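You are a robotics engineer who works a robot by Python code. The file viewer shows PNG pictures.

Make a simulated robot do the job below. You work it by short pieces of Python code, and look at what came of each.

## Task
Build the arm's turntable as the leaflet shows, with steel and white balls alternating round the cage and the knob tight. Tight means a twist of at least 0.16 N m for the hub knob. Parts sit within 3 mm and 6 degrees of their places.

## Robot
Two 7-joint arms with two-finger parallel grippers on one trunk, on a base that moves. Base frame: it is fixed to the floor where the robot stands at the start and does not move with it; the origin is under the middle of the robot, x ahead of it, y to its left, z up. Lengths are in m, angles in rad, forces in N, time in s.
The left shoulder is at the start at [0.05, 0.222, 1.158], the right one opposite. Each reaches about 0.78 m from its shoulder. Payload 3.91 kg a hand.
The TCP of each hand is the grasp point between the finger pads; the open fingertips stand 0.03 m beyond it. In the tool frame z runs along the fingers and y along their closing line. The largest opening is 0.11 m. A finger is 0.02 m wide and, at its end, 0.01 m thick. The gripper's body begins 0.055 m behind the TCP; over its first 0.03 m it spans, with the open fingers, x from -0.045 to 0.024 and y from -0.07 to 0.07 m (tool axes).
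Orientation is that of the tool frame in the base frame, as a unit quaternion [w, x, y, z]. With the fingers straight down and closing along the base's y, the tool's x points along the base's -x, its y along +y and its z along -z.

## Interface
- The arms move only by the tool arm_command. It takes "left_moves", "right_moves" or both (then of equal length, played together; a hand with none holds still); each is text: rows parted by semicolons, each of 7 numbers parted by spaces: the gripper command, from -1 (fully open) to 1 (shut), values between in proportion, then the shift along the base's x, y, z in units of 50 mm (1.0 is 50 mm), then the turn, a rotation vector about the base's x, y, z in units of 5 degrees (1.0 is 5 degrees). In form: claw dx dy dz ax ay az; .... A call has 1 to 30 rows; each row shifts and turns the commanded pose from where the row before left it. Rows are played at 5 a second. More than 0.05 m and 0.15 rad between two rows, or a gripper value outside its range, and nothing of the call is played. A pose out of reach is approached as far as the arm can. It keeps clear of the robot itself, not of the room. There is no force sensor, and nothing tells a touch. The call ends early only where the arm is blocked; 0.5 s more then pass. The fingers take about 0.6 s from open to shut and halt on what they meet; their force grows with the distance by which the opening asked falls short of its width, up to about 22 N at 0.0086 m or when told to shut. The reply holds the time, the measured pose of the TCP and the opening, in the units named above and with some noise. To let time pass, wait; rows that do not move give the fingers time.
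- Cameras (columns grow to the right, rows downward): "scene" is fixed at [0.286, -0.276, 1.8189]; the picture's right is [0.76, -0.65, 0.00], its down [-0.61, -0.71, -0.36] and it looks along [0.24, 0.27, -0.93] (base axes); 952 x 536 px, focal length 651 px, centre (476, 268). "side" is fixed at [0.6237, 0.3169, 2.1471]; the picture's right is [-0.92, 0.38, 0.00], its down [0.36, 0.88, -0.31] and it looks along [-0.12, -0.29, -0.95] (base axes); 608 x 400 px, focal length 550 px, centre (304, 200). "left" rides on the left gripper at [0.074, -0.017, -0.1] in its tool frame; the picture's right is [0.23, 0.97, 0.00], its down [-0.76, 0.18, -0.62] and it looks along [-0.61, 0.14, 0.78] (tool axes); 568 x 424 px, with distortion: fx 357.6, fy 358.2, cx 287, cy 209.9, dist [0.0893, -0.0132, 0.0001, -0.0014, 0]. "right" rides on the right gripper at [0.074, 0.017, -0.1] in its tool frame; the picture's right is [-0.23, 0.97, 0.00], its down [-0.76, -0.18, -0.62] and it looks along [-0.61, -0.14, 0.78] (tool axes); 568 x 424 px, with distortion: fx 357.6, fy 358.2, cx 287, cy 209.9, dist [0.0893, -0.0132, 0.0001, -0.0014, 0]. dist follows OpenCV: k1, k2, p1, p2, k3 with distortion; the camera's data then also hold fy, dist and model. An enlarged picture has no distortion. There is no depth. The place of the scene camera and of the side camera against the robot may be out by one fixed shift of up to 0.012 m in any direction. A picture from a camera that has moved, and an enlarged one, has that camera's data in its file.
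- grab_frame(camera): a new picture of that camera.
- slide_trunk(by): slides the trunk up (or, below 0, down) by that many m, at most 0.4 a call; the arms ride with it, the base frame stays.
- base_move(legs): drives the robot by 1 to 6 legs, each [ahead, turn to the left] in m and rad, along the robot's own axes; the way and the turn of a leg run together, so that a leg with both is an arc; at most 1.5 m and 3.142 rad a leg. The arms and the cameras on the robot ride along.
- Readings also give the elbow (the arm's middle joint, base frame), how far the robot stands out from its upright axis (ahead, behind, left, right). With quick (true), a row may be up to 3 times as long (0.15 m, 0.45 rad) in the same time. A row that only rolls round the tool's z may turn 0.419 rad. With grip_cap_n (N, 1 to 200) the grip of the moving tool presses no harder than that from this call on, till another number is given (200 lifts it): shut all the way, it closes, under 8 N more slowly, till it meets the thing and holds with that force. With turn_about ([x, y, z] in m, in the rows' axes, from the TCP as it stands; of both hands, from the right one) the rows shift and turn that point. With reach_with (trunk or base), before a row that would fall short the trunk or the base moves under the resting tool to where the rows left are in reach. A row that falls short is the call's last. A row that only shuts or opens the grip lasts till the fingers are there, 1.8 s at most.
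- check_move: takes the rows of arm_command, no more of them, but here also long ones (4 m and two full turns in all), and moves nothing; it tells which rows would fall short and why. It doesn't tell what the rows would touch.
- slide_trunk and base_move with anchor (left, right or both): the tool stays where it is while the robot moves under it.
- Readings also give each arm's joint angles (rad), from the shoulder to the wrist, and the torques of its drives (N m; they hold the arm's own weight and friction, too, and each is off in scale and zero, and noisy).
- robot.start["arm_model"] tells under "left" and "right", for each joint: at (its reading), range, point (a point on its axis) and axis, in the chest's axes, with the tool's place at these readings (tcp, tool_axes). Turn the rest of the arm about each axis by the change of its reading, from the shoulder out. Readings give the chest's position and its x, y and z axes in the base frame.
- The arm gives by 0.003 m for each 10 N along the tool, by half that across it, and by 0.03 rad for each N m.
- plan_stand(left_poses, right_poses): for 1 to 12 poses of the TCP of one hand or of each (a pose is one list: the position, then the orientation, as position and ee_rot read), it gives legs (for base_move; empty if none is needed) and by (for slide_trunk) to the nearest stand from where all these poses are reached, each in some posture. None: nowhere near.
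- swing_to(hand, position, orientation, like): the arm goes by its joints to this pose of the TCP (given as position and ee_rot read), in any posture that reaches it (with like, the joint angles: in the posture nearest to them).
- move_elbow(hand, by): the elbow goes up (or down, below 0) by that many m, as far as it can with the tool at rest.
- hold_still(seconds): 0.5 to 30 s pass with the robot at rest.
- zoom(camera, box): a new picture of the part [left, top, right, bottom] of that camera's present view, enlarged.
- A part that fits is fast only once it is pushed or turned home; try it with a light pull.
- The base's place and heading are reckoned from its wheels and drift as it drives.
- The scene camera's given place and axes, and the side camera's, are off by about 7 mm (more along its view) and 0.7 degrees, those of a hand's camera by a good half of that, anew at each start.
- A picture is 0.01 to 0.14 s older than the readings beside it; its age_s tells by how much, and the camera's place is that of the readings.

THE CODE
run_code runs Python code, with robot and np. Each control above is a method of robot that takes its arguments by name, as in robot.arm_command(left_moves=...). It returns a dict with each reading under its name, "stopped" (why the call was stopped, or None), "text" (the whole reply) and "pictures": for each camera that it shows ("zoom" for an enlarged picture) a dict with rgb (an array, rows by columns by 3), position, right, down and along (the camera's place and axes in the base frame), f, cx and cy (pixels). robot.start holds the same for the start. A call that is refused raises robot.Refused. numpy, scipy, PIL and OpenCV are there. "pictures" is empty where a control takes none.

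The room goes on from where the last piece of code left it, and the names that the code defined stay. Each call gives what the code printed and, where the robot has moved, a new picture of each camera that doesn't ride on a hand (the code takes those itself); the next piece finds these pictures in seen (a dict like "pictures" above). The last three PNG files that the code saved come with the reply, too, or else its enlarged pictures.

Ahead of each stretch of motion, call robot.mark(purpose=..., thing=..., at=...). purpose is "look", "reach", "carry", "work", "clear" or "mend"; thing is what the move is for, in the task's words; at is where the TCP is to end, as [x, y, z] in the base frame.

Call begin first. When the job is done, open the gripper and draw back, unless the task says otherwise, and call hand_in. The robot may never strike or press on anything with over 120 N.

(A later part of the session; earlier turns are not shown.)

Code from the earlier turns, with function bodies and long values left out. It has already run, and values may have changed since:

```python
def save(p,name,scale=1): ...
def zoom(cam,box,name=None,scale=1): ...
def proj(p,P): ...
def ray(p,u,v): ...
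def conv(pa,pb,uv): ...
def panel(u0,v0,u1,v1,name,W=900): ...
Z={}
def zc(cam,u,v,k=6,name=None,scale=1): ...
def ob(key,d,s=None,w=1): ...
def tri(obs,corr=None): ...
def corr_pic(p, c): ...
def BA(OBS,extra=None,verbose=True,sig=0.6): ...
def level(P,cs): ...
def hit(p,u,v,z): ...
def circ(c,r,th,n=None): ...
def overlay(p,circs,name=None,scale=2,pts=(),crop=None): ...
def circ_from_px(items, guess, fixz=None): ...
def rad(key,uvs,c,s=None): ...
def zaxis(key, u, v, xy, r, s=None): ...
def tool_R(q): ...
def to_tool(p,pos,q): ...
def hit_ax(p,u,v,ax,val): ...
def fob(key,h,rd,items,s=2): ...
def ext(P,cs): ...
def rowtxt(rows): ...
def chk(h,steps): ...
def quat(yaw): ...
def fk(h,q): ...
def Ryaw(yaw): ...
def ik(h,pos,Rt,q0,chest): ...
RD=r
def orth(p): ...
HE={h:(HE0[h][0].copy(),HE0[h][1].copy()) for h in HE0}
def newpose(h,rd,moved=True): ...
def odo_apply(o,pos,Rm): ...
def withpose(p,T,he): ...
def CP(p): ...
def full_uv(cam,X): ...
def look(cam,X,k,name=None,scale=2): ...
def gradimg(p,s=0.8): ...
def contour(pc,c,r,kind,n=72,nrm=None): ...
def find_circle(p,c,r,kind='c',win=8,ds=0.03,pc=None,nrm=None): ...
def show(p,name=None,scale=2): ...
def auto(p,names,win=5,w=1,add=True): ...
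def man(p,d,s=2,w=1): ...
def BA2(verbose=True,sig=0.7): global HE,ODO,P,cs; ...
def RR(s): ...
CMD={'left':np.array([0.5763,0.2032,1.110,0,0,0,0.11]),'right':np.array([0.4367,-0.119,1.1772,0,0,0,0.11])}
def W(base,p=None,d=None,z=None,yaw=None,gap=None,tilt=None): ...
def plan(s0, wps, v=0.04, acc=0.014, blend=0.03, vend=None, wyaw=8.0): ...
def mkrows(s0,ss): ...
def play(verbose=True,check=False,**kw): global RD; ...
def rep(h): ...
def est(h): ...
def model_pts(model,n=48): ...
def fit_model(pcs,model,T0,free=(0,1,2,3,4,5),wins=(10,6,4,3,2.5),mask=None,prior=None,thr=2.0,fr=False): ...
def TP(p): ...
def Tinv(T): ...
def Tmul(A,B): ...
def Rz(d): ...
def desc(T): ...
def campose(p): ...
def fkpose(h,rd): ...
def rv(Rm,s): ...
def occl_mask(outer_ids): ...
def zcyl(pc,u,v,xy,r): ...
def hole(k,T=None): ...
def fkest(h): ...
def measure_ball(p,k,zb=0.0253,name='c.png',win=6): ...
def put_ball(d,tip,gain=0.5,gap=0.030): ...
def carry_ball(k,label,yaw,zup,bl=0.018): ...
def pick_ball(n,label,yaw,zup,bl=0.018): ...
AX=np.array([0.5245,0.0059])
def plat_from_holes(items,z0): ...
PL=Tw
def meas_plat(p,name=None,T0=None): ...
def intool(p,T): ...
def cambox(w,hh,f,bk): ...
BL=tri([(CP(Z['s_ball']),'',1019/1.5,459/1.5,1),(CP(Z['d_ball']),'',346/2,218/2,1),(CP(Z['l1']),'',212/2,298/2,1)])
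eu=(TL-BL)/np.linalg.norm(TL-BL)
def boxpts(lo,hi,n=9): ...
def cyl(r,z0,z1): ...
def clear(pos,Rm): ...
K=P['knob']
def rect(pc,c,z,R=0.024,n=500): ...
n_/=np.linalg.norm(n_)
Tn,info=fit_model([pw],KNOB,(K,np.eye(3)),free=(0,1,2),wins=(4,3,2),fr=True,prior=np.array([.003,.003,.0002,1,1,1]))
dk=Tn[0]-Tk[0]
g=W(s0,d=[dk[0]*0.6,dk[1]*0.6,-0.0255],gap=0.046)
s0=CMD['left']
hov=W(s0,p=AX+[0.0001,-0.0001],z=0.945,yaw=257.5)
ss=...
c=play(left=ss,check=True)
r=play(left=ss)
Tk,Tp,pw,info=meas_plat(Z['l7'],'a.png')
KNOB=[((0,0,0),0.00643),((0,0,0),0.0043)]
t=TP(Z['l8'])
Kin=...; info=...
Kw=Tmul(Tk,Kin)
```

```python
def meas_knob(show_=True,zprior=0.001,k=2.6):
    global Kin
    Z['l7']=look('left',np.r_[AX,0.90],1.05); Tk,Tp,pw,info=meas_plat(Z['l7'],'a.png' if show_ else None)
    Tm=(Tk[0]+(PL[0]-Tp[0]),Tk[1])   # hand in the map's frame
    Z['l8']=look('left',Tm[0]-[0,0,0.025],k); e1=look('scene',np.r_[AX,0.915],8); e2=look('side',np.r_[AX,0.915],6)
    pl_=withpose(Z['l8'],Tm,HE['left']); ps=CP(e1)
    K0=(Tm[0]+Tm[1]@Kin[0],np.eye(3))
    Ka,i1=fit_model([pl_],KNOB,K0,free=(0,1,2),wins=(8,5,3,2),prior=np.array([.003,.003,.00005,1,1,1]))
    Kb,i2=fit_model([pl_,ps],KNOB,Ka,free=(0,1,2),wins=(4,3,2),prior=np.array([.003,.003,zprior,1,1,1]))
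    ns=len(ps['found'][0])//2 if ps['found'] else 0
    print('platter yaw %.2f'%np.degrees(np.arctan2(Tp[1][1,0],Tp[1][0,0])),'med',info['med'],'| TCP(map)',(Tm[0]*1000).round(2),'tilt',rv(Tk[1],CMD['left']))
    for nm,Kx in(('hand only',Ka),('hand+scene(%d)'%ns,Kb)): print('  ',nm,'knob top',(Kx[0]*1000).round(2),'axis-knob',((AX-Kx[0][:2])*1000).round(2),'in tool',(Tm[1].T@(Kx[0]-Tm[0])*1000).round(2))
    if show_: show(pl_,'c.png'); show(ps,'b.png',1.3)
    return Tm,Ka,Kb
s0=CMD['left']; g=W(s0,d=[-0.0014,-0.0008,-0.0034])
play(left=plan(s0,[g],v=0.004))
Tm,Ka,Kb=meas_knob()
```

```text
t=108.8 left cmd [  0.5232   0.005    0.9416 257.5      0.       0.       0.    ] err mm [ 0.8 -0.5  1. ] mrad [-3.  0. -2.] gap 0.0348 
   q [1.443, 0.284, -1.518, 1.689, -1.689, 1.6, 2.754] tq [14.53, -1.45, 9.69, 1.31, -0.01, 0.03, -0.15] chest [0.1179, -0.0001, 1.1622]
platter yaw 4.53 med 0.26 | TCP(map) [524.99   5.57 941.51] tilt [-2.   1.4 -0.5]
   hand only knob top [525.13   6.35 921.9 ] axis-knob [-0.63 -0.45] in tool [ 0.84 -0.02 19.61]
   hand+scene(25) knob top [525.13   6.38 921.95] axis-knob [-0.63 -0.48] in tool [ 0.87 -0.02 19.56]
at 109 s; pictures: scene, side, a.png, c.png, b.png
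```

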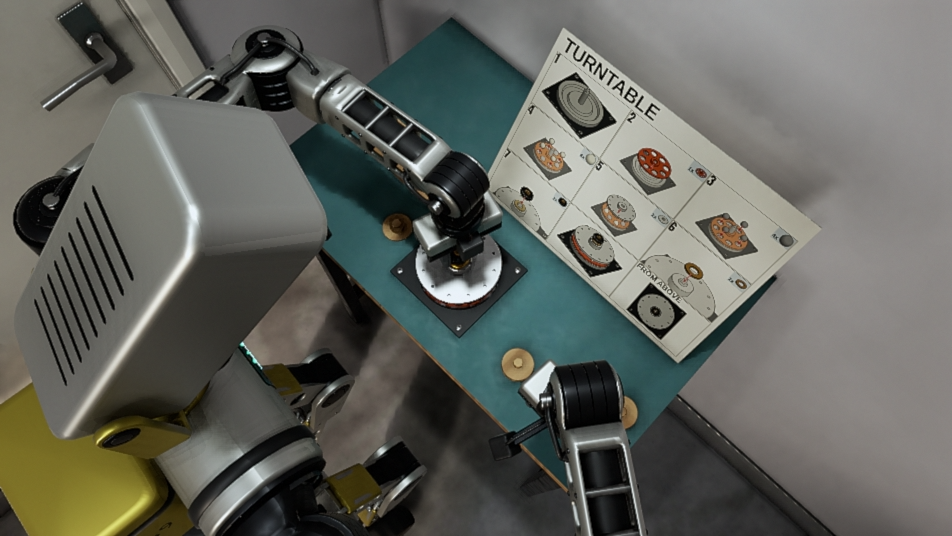

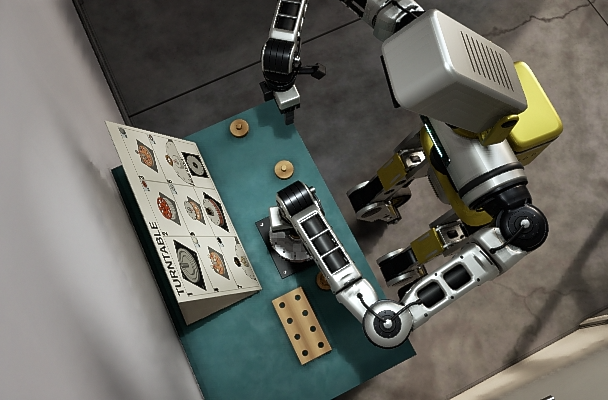

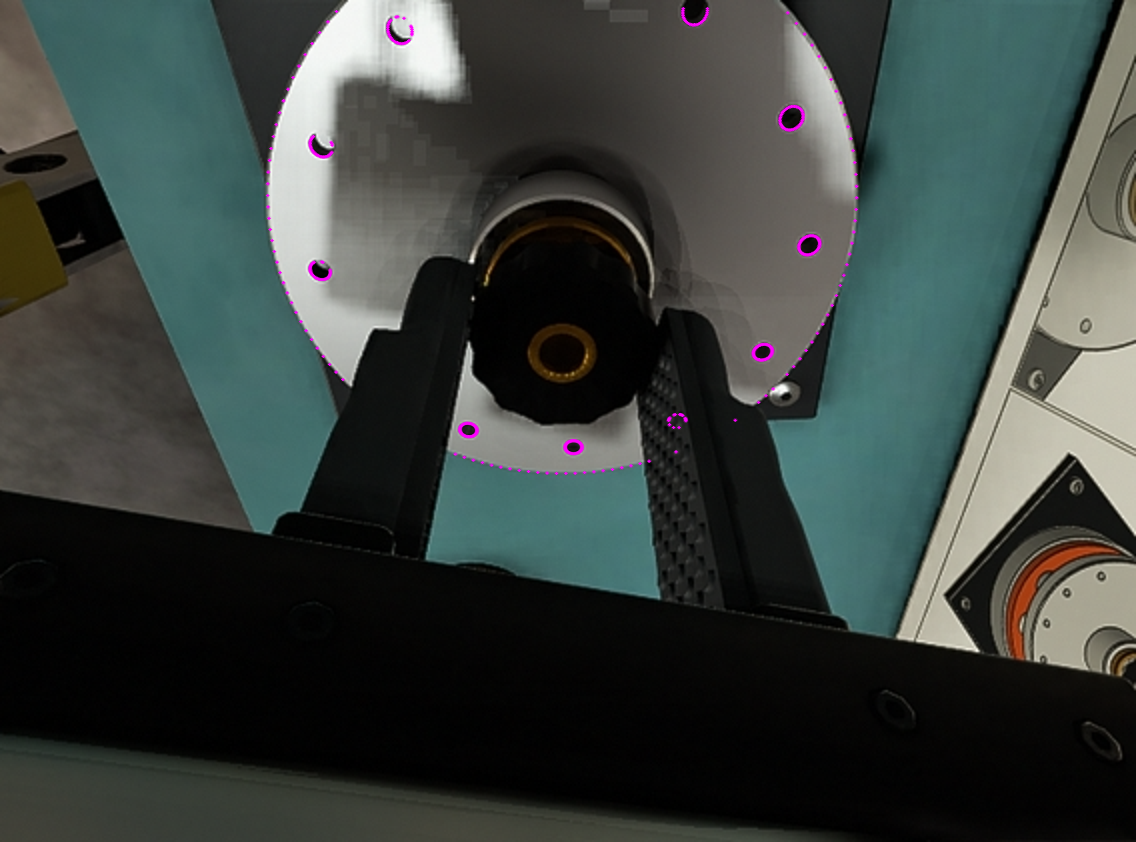

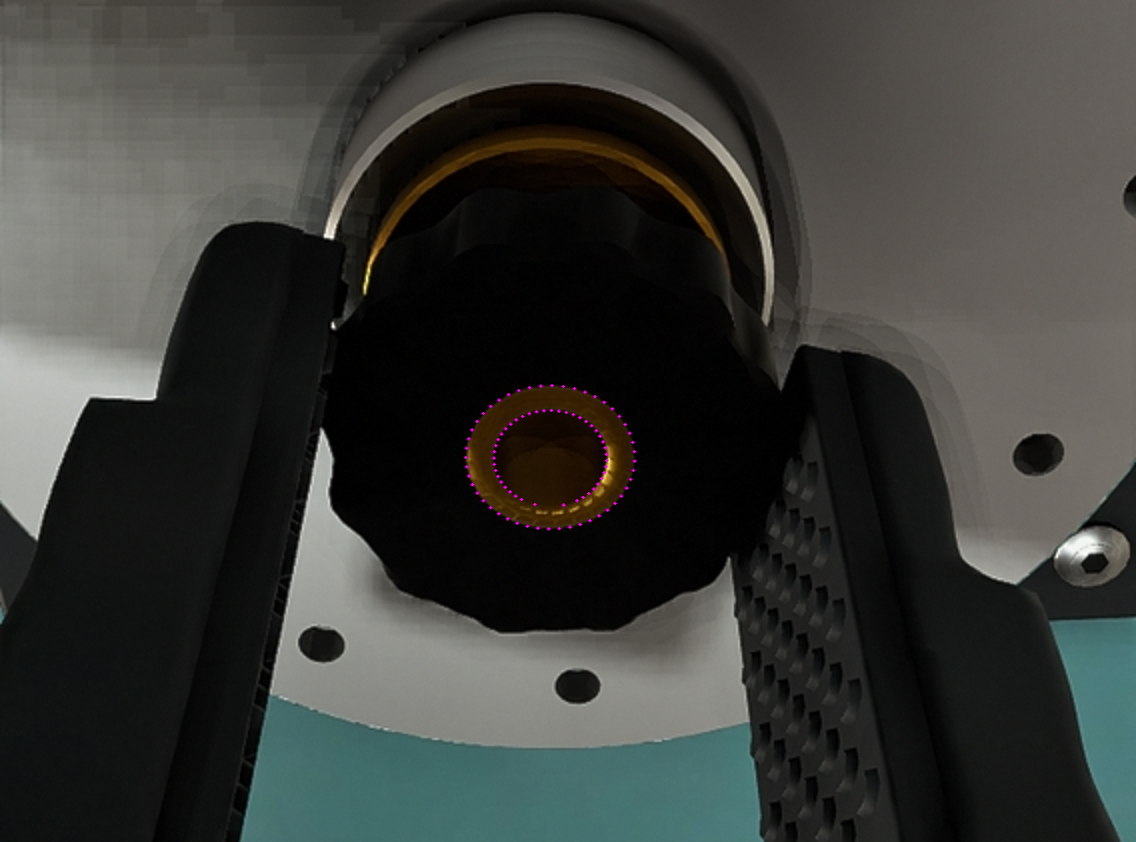

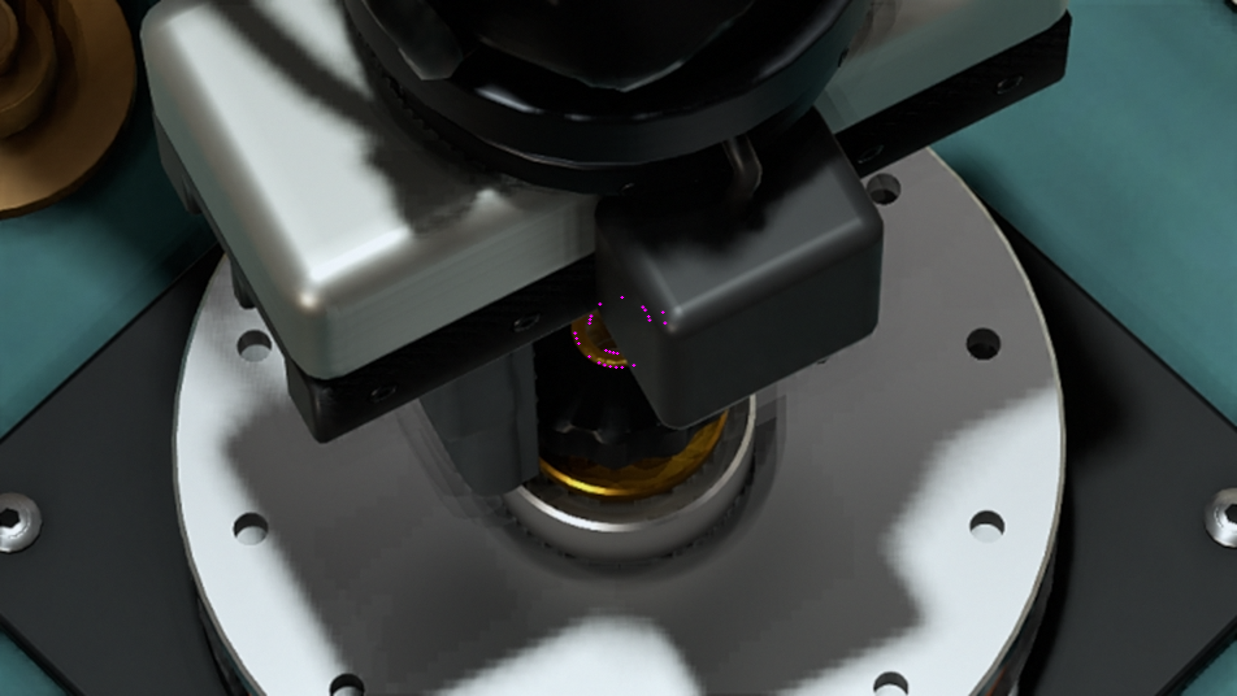

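```python
s0=CMD['left']; g1=W(s0,d=[-0.00055,-0.0004,-0.0003]); g2=W(g1,d=[0,0,-0.0037])
play(left=[g1]+plan(g1,[g2],v=0.002))
Tm,Ka,Kb=meas_knob()
```

```text
t=109.6 left cmd [  0.5226   0.0046   0.9376 257.5      0.       0.       0.    ] err mm [ 0.7 -0.5  2.6] mrad [-4. -1. -2.] gap 0.0348 
   q [1.438, 0.283, -1.52, 1.691, -1.696, 1.595, 2.756] tq [11.99, -0.93, 7.85, 1.66, 0.23, 0.21, -0.1] chest [0.1176, -0.0001, 1.1623]
platter yaw 4.48 med 0.25 | TCP(map) [524.53   4.82 939.48] tilt [-4.3 -1.2 -1.5]
   hand only knob top [524.72   5.56 919.85] axis-knob [-0.22  0.34] in tool [ 0.84 -0.02 19.63]
   hand+scene(32) knob top [524.72   5.42 919.63] axis-knob [-0.22  0.48] in tool [ 0.7   0.01 19.84]
at 110 s; pictures: scene, side, a.png, c.png, b.png
```

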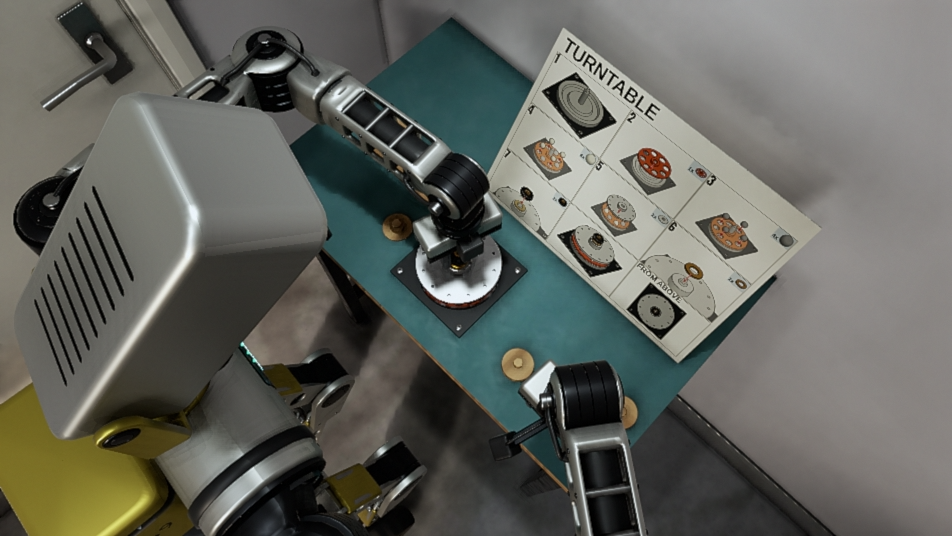

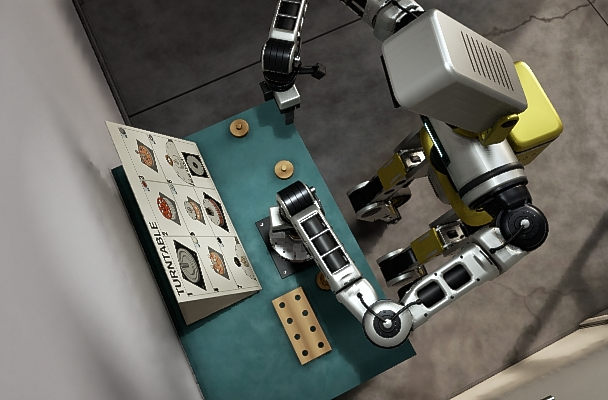

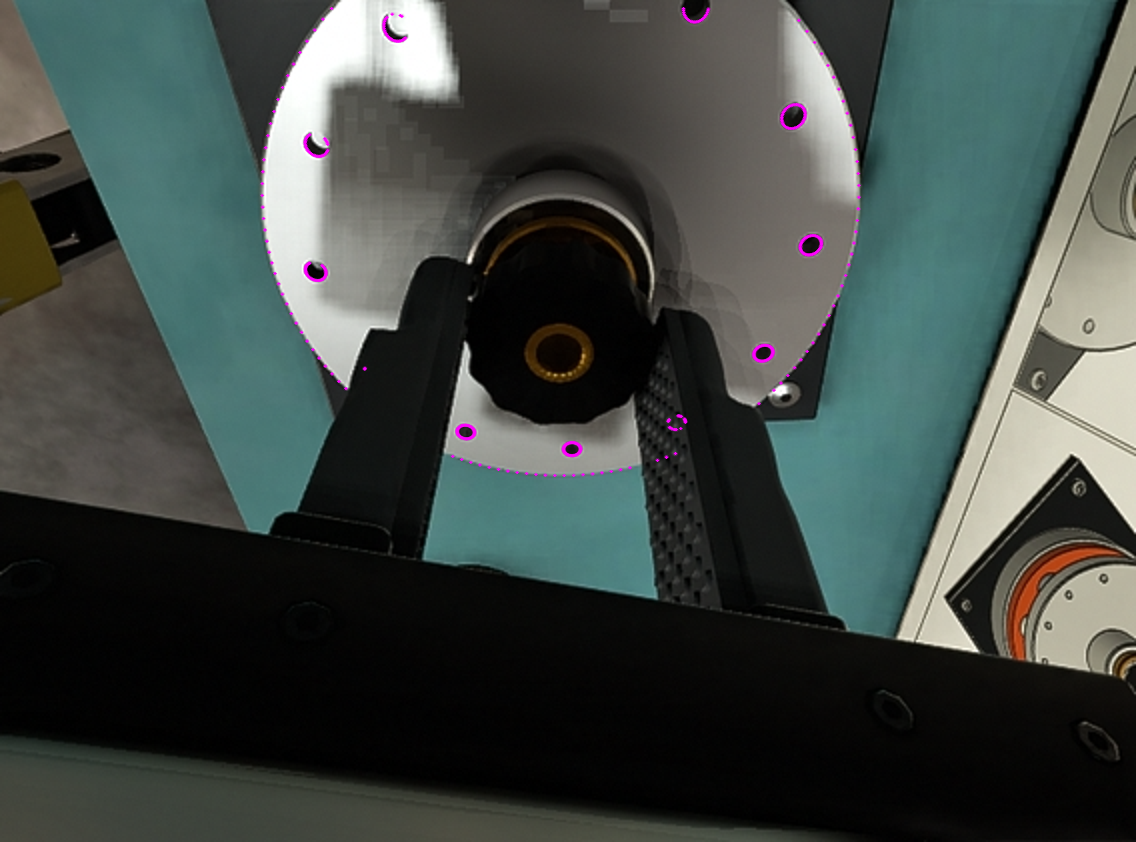

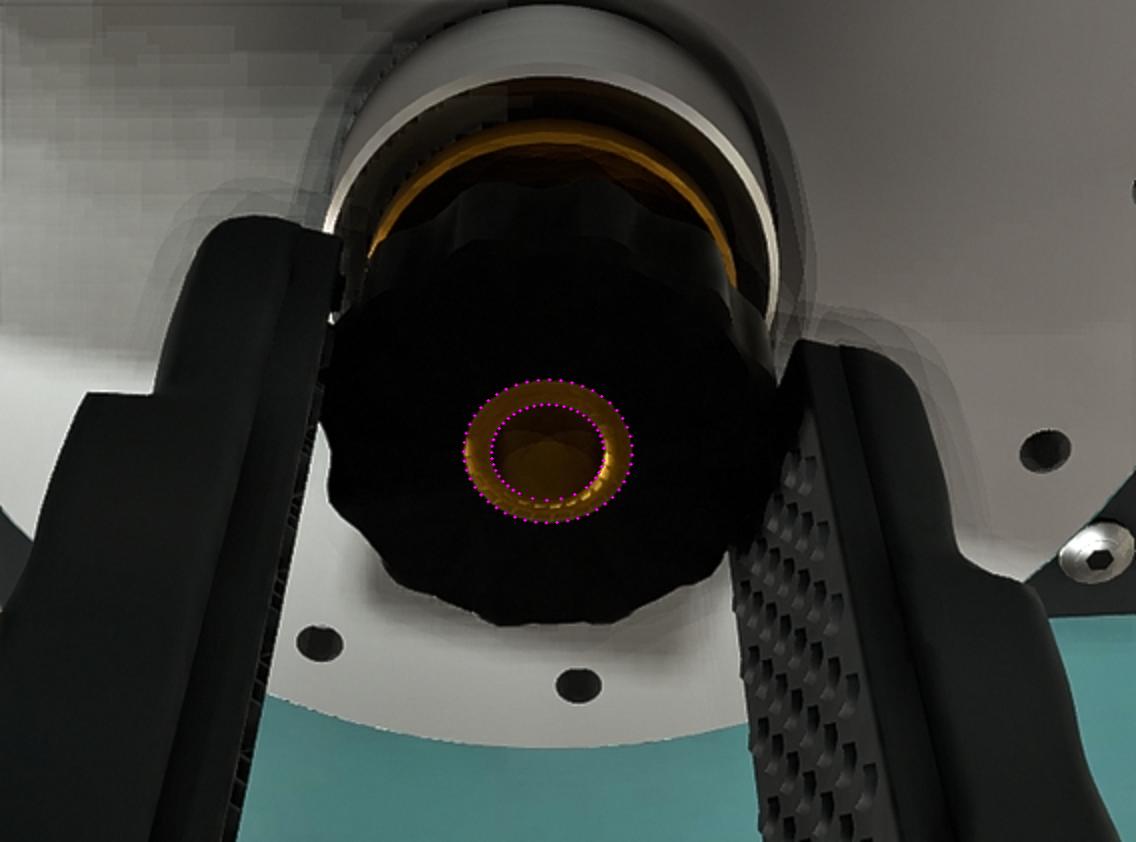

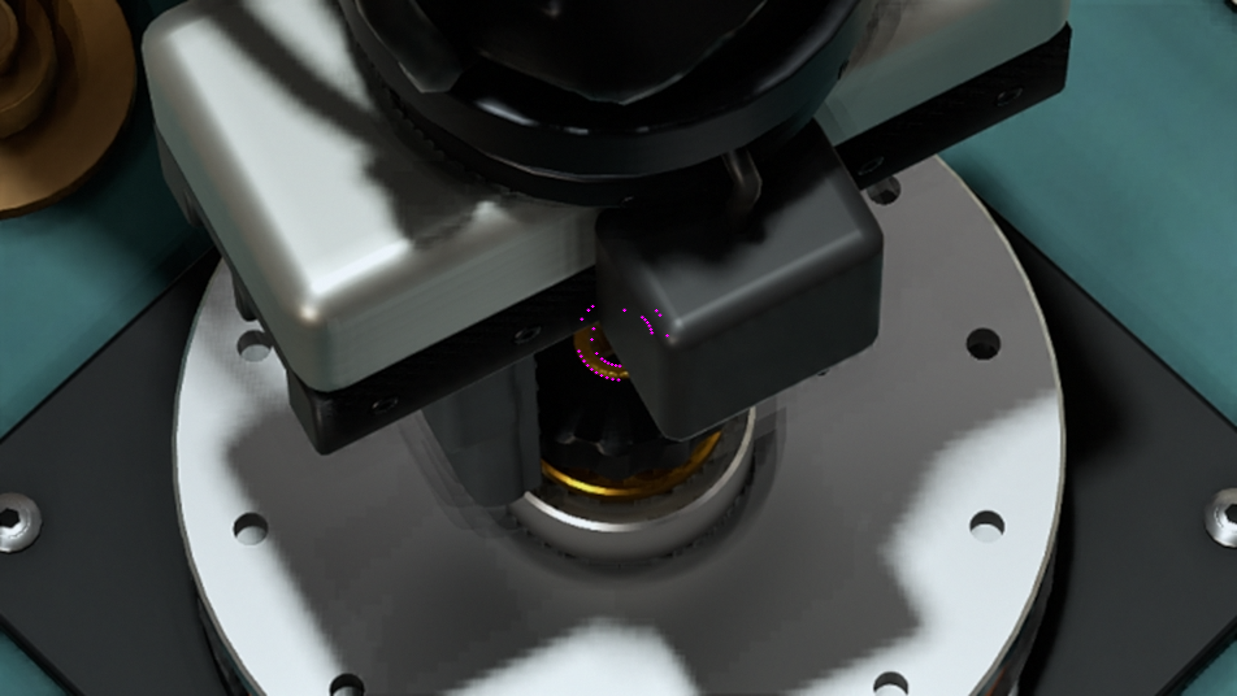

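```python
def screw_rows(s0,dyaw,pitch,ecc,step=8.4,shift=(0,0,0)):
    # turn about the knob's axis (ecc: knob in the tool frame), with a feed
    n=int(np.ceil(abs(dyaw)/step))+1; w=np.ones(n); w[0]=w[-1]=0.5; f=np.cumsum(w)/w.sum()
    e=np.array([ecc[0],ecc[1],0]); c=s0[:3]+Ryaw(s0[3])@e; out=[]
    for t in f:
        y=s0[3]+dyaw*t; p=c-Ryaw(y)@e+np.array([0,0,pitch*dyaw*t/360])+np.array(shift)*min(1,t*4)
        out.append(W(s0,p=p,yaw=y))
    return out
robot.mark(purpose='work',thing='hub knob',at=[float(AX[0]),float(AX[1]),0.933])
ss=screw_rows(CMD['left'],-165,0.00125,(0.0008,0),shift=(0.0004,0.0004,0))
print(len(ss),play(left=ss,check=True))
play(left=ss)
Tm,Ka,Kb=meas_knob()
```

```text
21 every row is in reach
t=114.1 left cmd [ 0.5232  0.0066  0.937  92.5     0.      0.      0.    ] err mm [ 1.5 -0.1  2.7] mrad [ 1. -1. -4.] gap 0.0348 
   q [1.497, 0.288, -1.59, 1.691, -1.646, 1.541, -0.122] tq [12.46, -0.71, 8.01, 1.36, 0.11, 0.02, -0.16] chest [0.1177, -0.0001, 1.1622]
platter yaw 4.50 med 0.27 | TCP(map) [524.81   6.46 938.83] tilt [ 1.5  0.  -1.6]
   hand only knob top [524.86   5.64 919.21] axis-knob [-0.36  0.26] in tool [ 0.85 -0.01 19.62]
   hand+scene(61) knob top [524.72   6.01 918.56] axis-knob [-0.22 -0.11] in tool [ 0.48  0.12 20.27]
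at 114 s; pictures: scene, side, a.png, c.png, b.png
```

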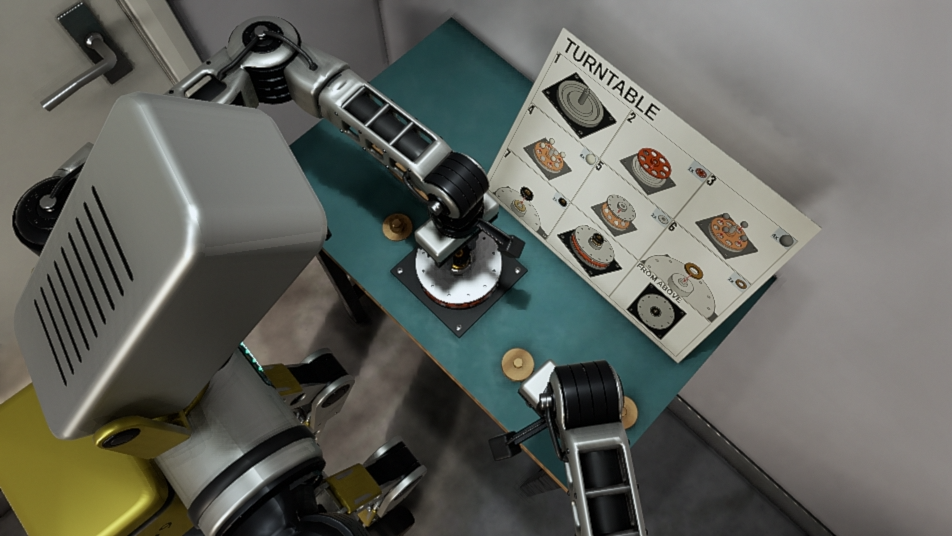

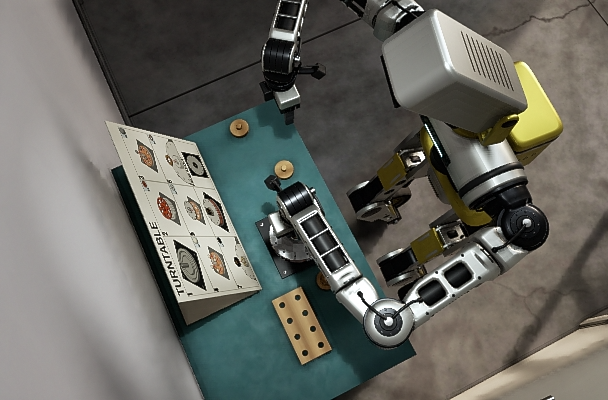

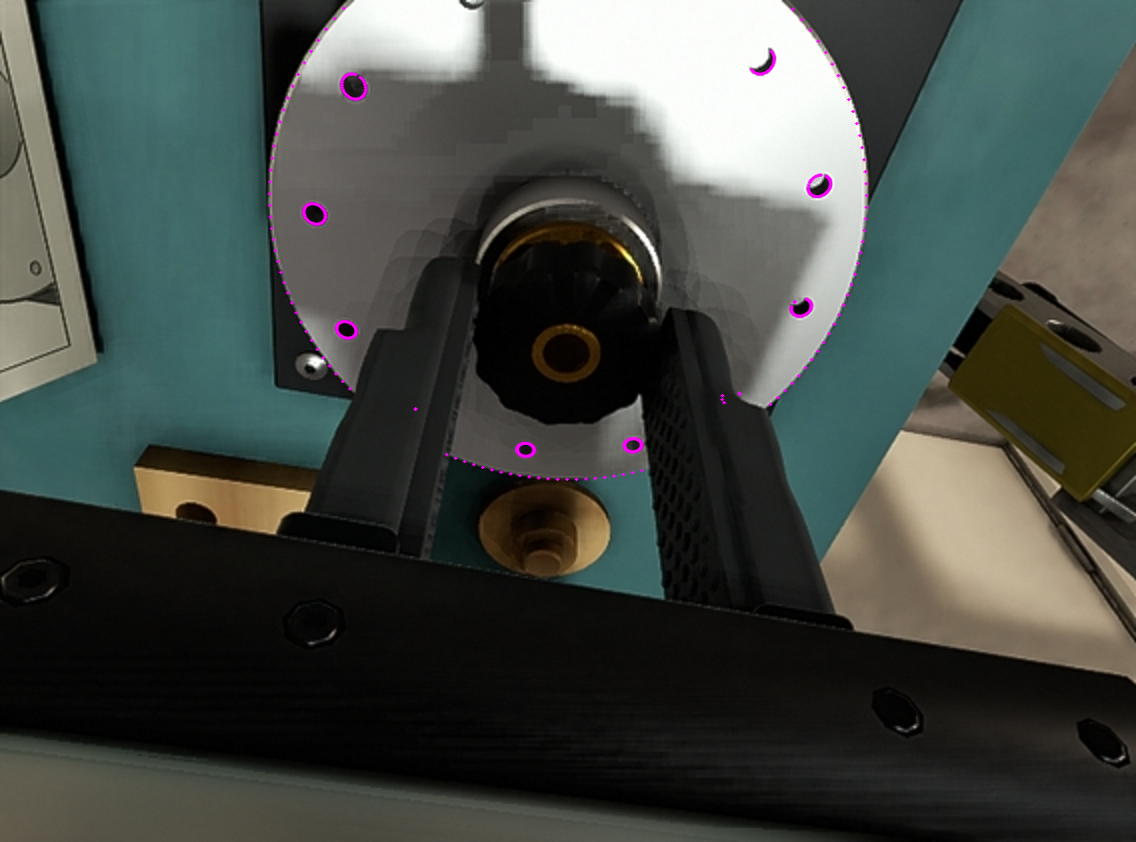

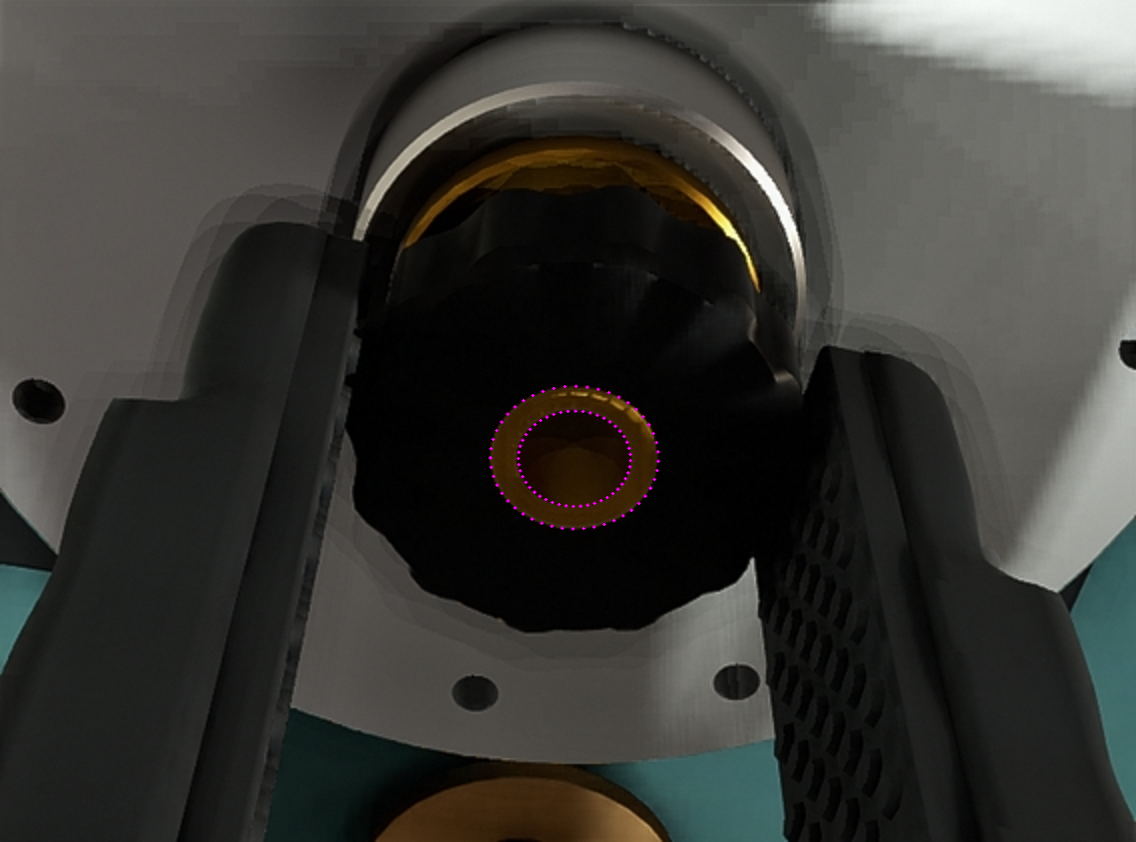

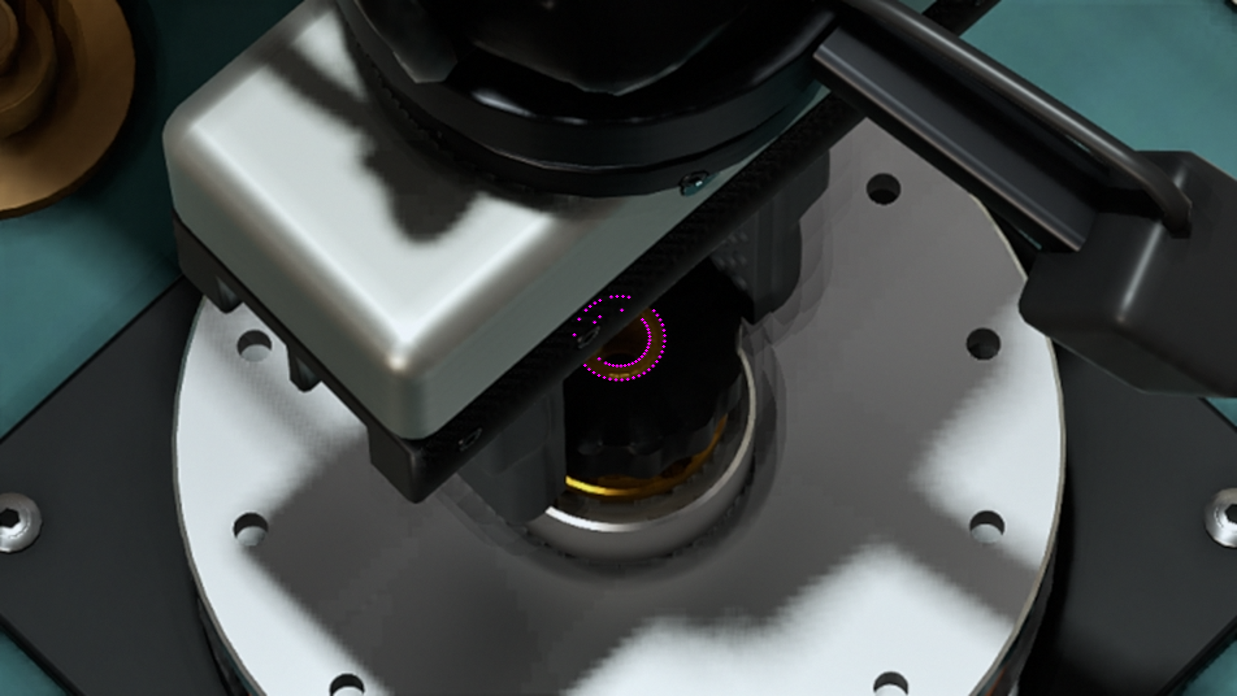

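```python
ss=screw_rows(CMD['left'],-160,0.00125,(0.0008,0),shift=(0,0,0.0004))
c=play(left=ss,check=True); print(len(ss),c); assert 'every row' in c
r=play(left=ss); print([l for l in r['text'].split('\n') if 'allow' in l])
Tm,Ka,Kb=meas_knob()
```

```text
21 every row is in reach
t=118.5 left cmd [  0.5235   0.005    0.9369 -67.5      0.       0.       0.    ] err mm [ 0.3 -0.2  2.1] mrad [-2. -3. -1.] gap 0.0348 
   q [1.529, 0.284, -1.628, 1.691, -1.621, 1.503, -2.908] tq [13.45, -0.38, 7.92, 2.09, 0.27, 0.52, -0.22] chest [0.1181, -0.0004, 1.1622]
["left joints allow a turn about the tool's z of: [0.0, -5.934]"]
platter yaw 4.49 med 0.26 | TCP(map) [525.07   4.66 938.19] tilt [-3.6 -2.4  0. ]
   hand only knob top [524.8    5.37 918.58] axis-knob [-0.3   0.53] in tool [ 0.85  0.   19.61]
   hand+scene(6) knob top [524.77   5.42 918.67] axis-knob [-0.27  0.48] in tool [ 0.91 -0.01 19.52]
at 119 s; pictures: scene, side, a.png, c.png, b.png
```

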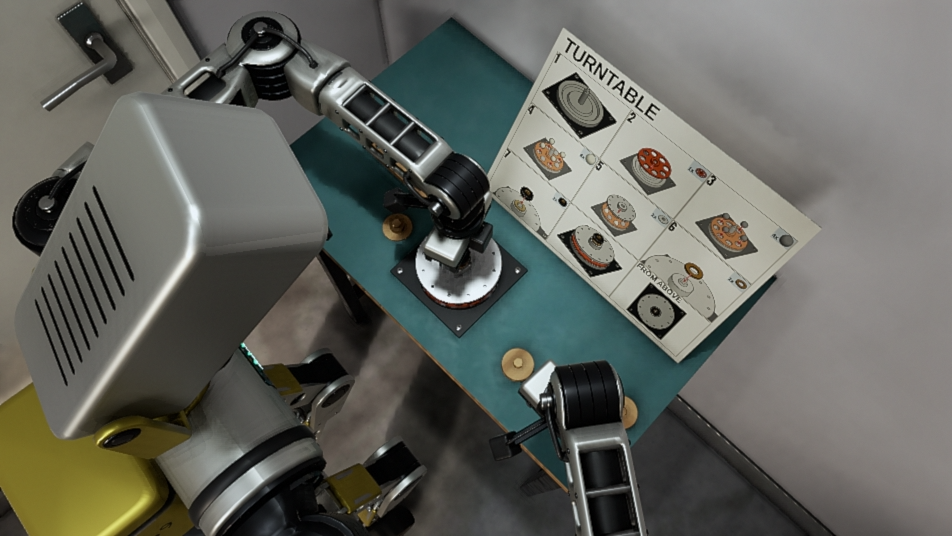

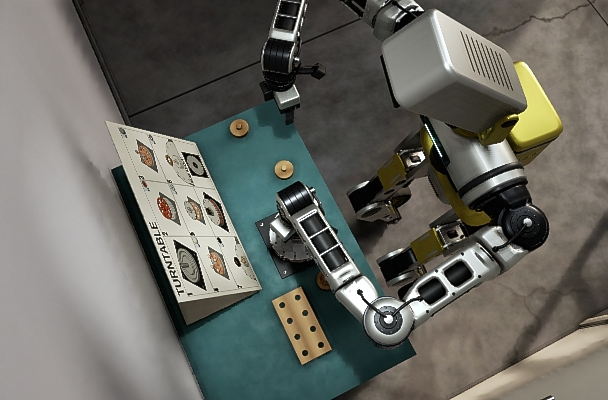

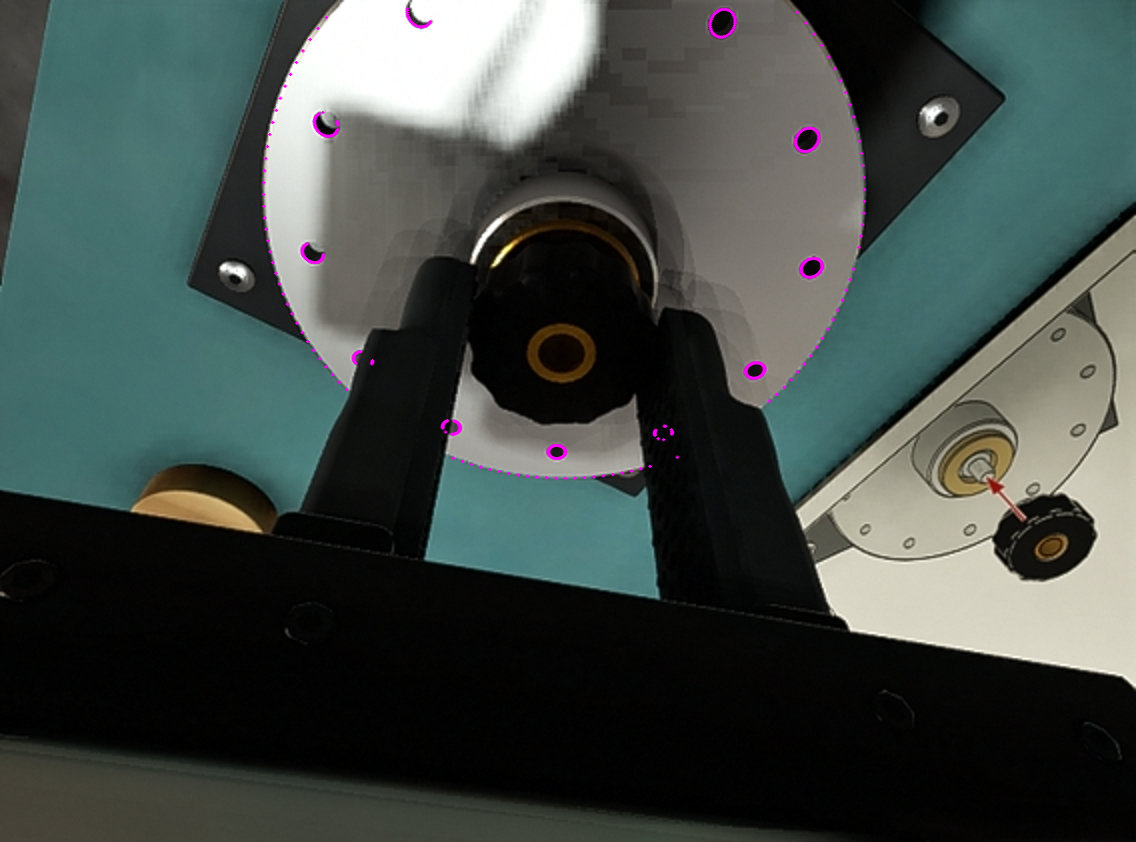

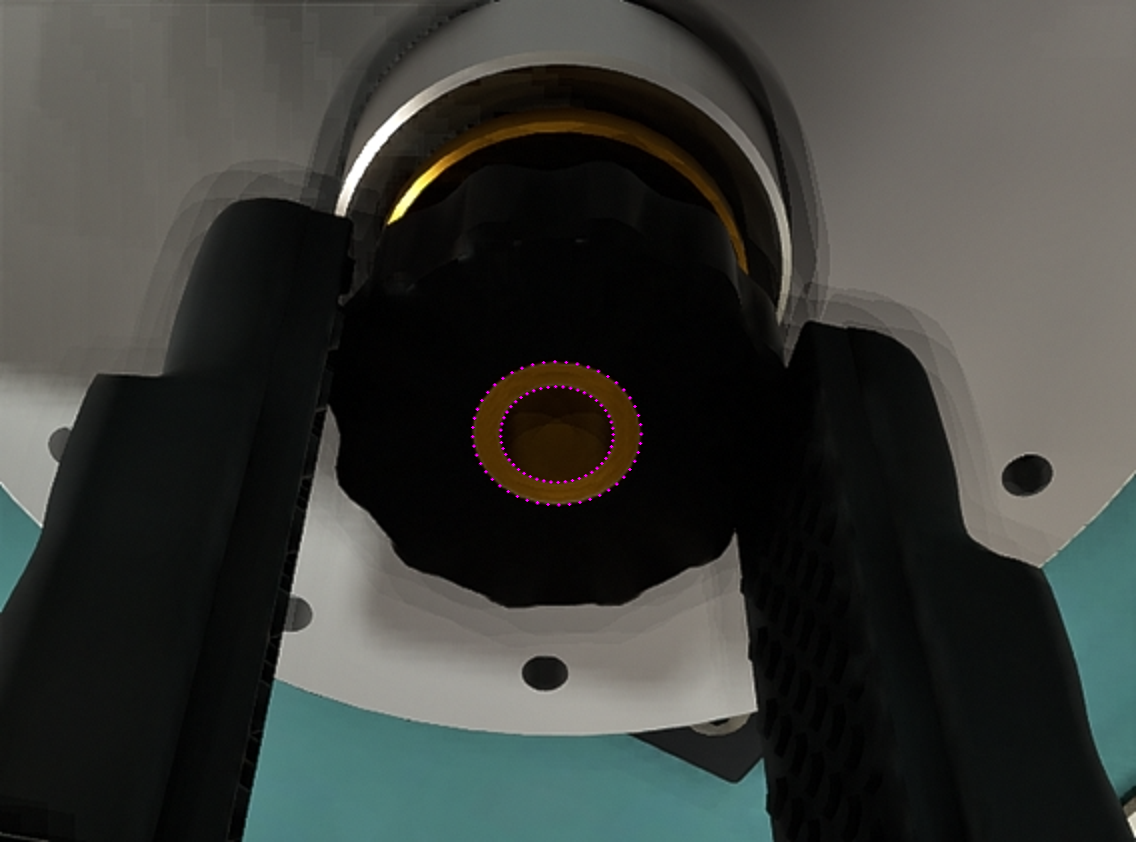

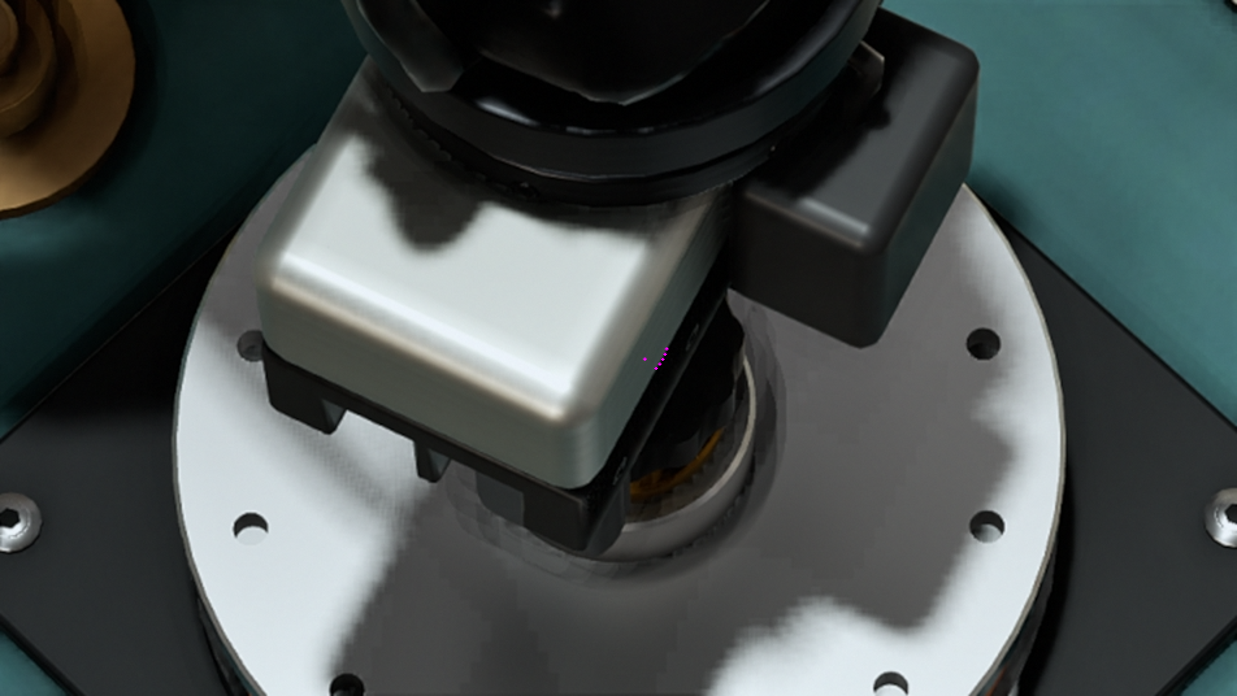

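```python
def roll_rows(s0,dyaw,first=(0,0,0),last=(0,0,0),step=22.0,gap=None):
    # a slow first and last row (these may shift), pure rolls between them
    sg=np.sign(dyaw); rest=abs(dyaw)-16; n=int(np.ceil(rest/step+0.6)); w=np.ones(n); w[0]=w[-1]=0.7; st_=w/w.sum()*rest
    s=W(s0,d=first,yaw=s0[3]+sg*8,gap=gap); out=[s]
    for a in st_: s=W(s,yaw=s[3]+sg*a); out.append(s)
    out.append(W(s,d=last,yaw=s[3]+sg*8)); return out
s0=CMD['left']; o=W(s0,gap=0.048); tgt=np.array([0.5233,0.0053,0.9379])
ss=[o]+roll_rows(o,315,first=tgt-s0[:3])
c=play(left=ss,check=True); print(len(ss),c); assert 'every row' in c
robot.mark(purpose='work',thing='hub knob',at=[float(AX[0]),float(AX[1]),0.933])
play(left=ss)
Kin=(np.array([0,0,0.0196]),Kin[1])
Tm,Ka,Kb=meas_knob()
```

```text
18 every row is in reach
t=123.0 left cmd [  0.5233   0.0053   0.9379 247.5      0.       0.       0.048 ] err mm [0.4 0.5 1.7] mrad [3. 2. 0.] gap 0.048 
   q [1.466, 0.284, -1.534, 1.689, -1.667, 1.59, 2.581] tq [14.29, -0.08, 9.19, 2.35, -0.2, -0.15, -0.03] chest [0.1159, -0.001, 1.157]
platter yaw 4.42 med 0.26 | TCP(map) [524.77   6.06 939.19] tilt [-0.3  3.  -1.2]
   hand only knob top [524.67   5.46 918.56] axis-knob [-0.17  0.44] in tool [-0.57  0.19 20.63]
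   hand+scene(4) knob top [524.62   5.13 918.01] axis-knob [-0.12  0.77] in tool [-0.89  0.28 21.18]
at 123 s; pictures: scene, side, a.png, c.png, b.png
```

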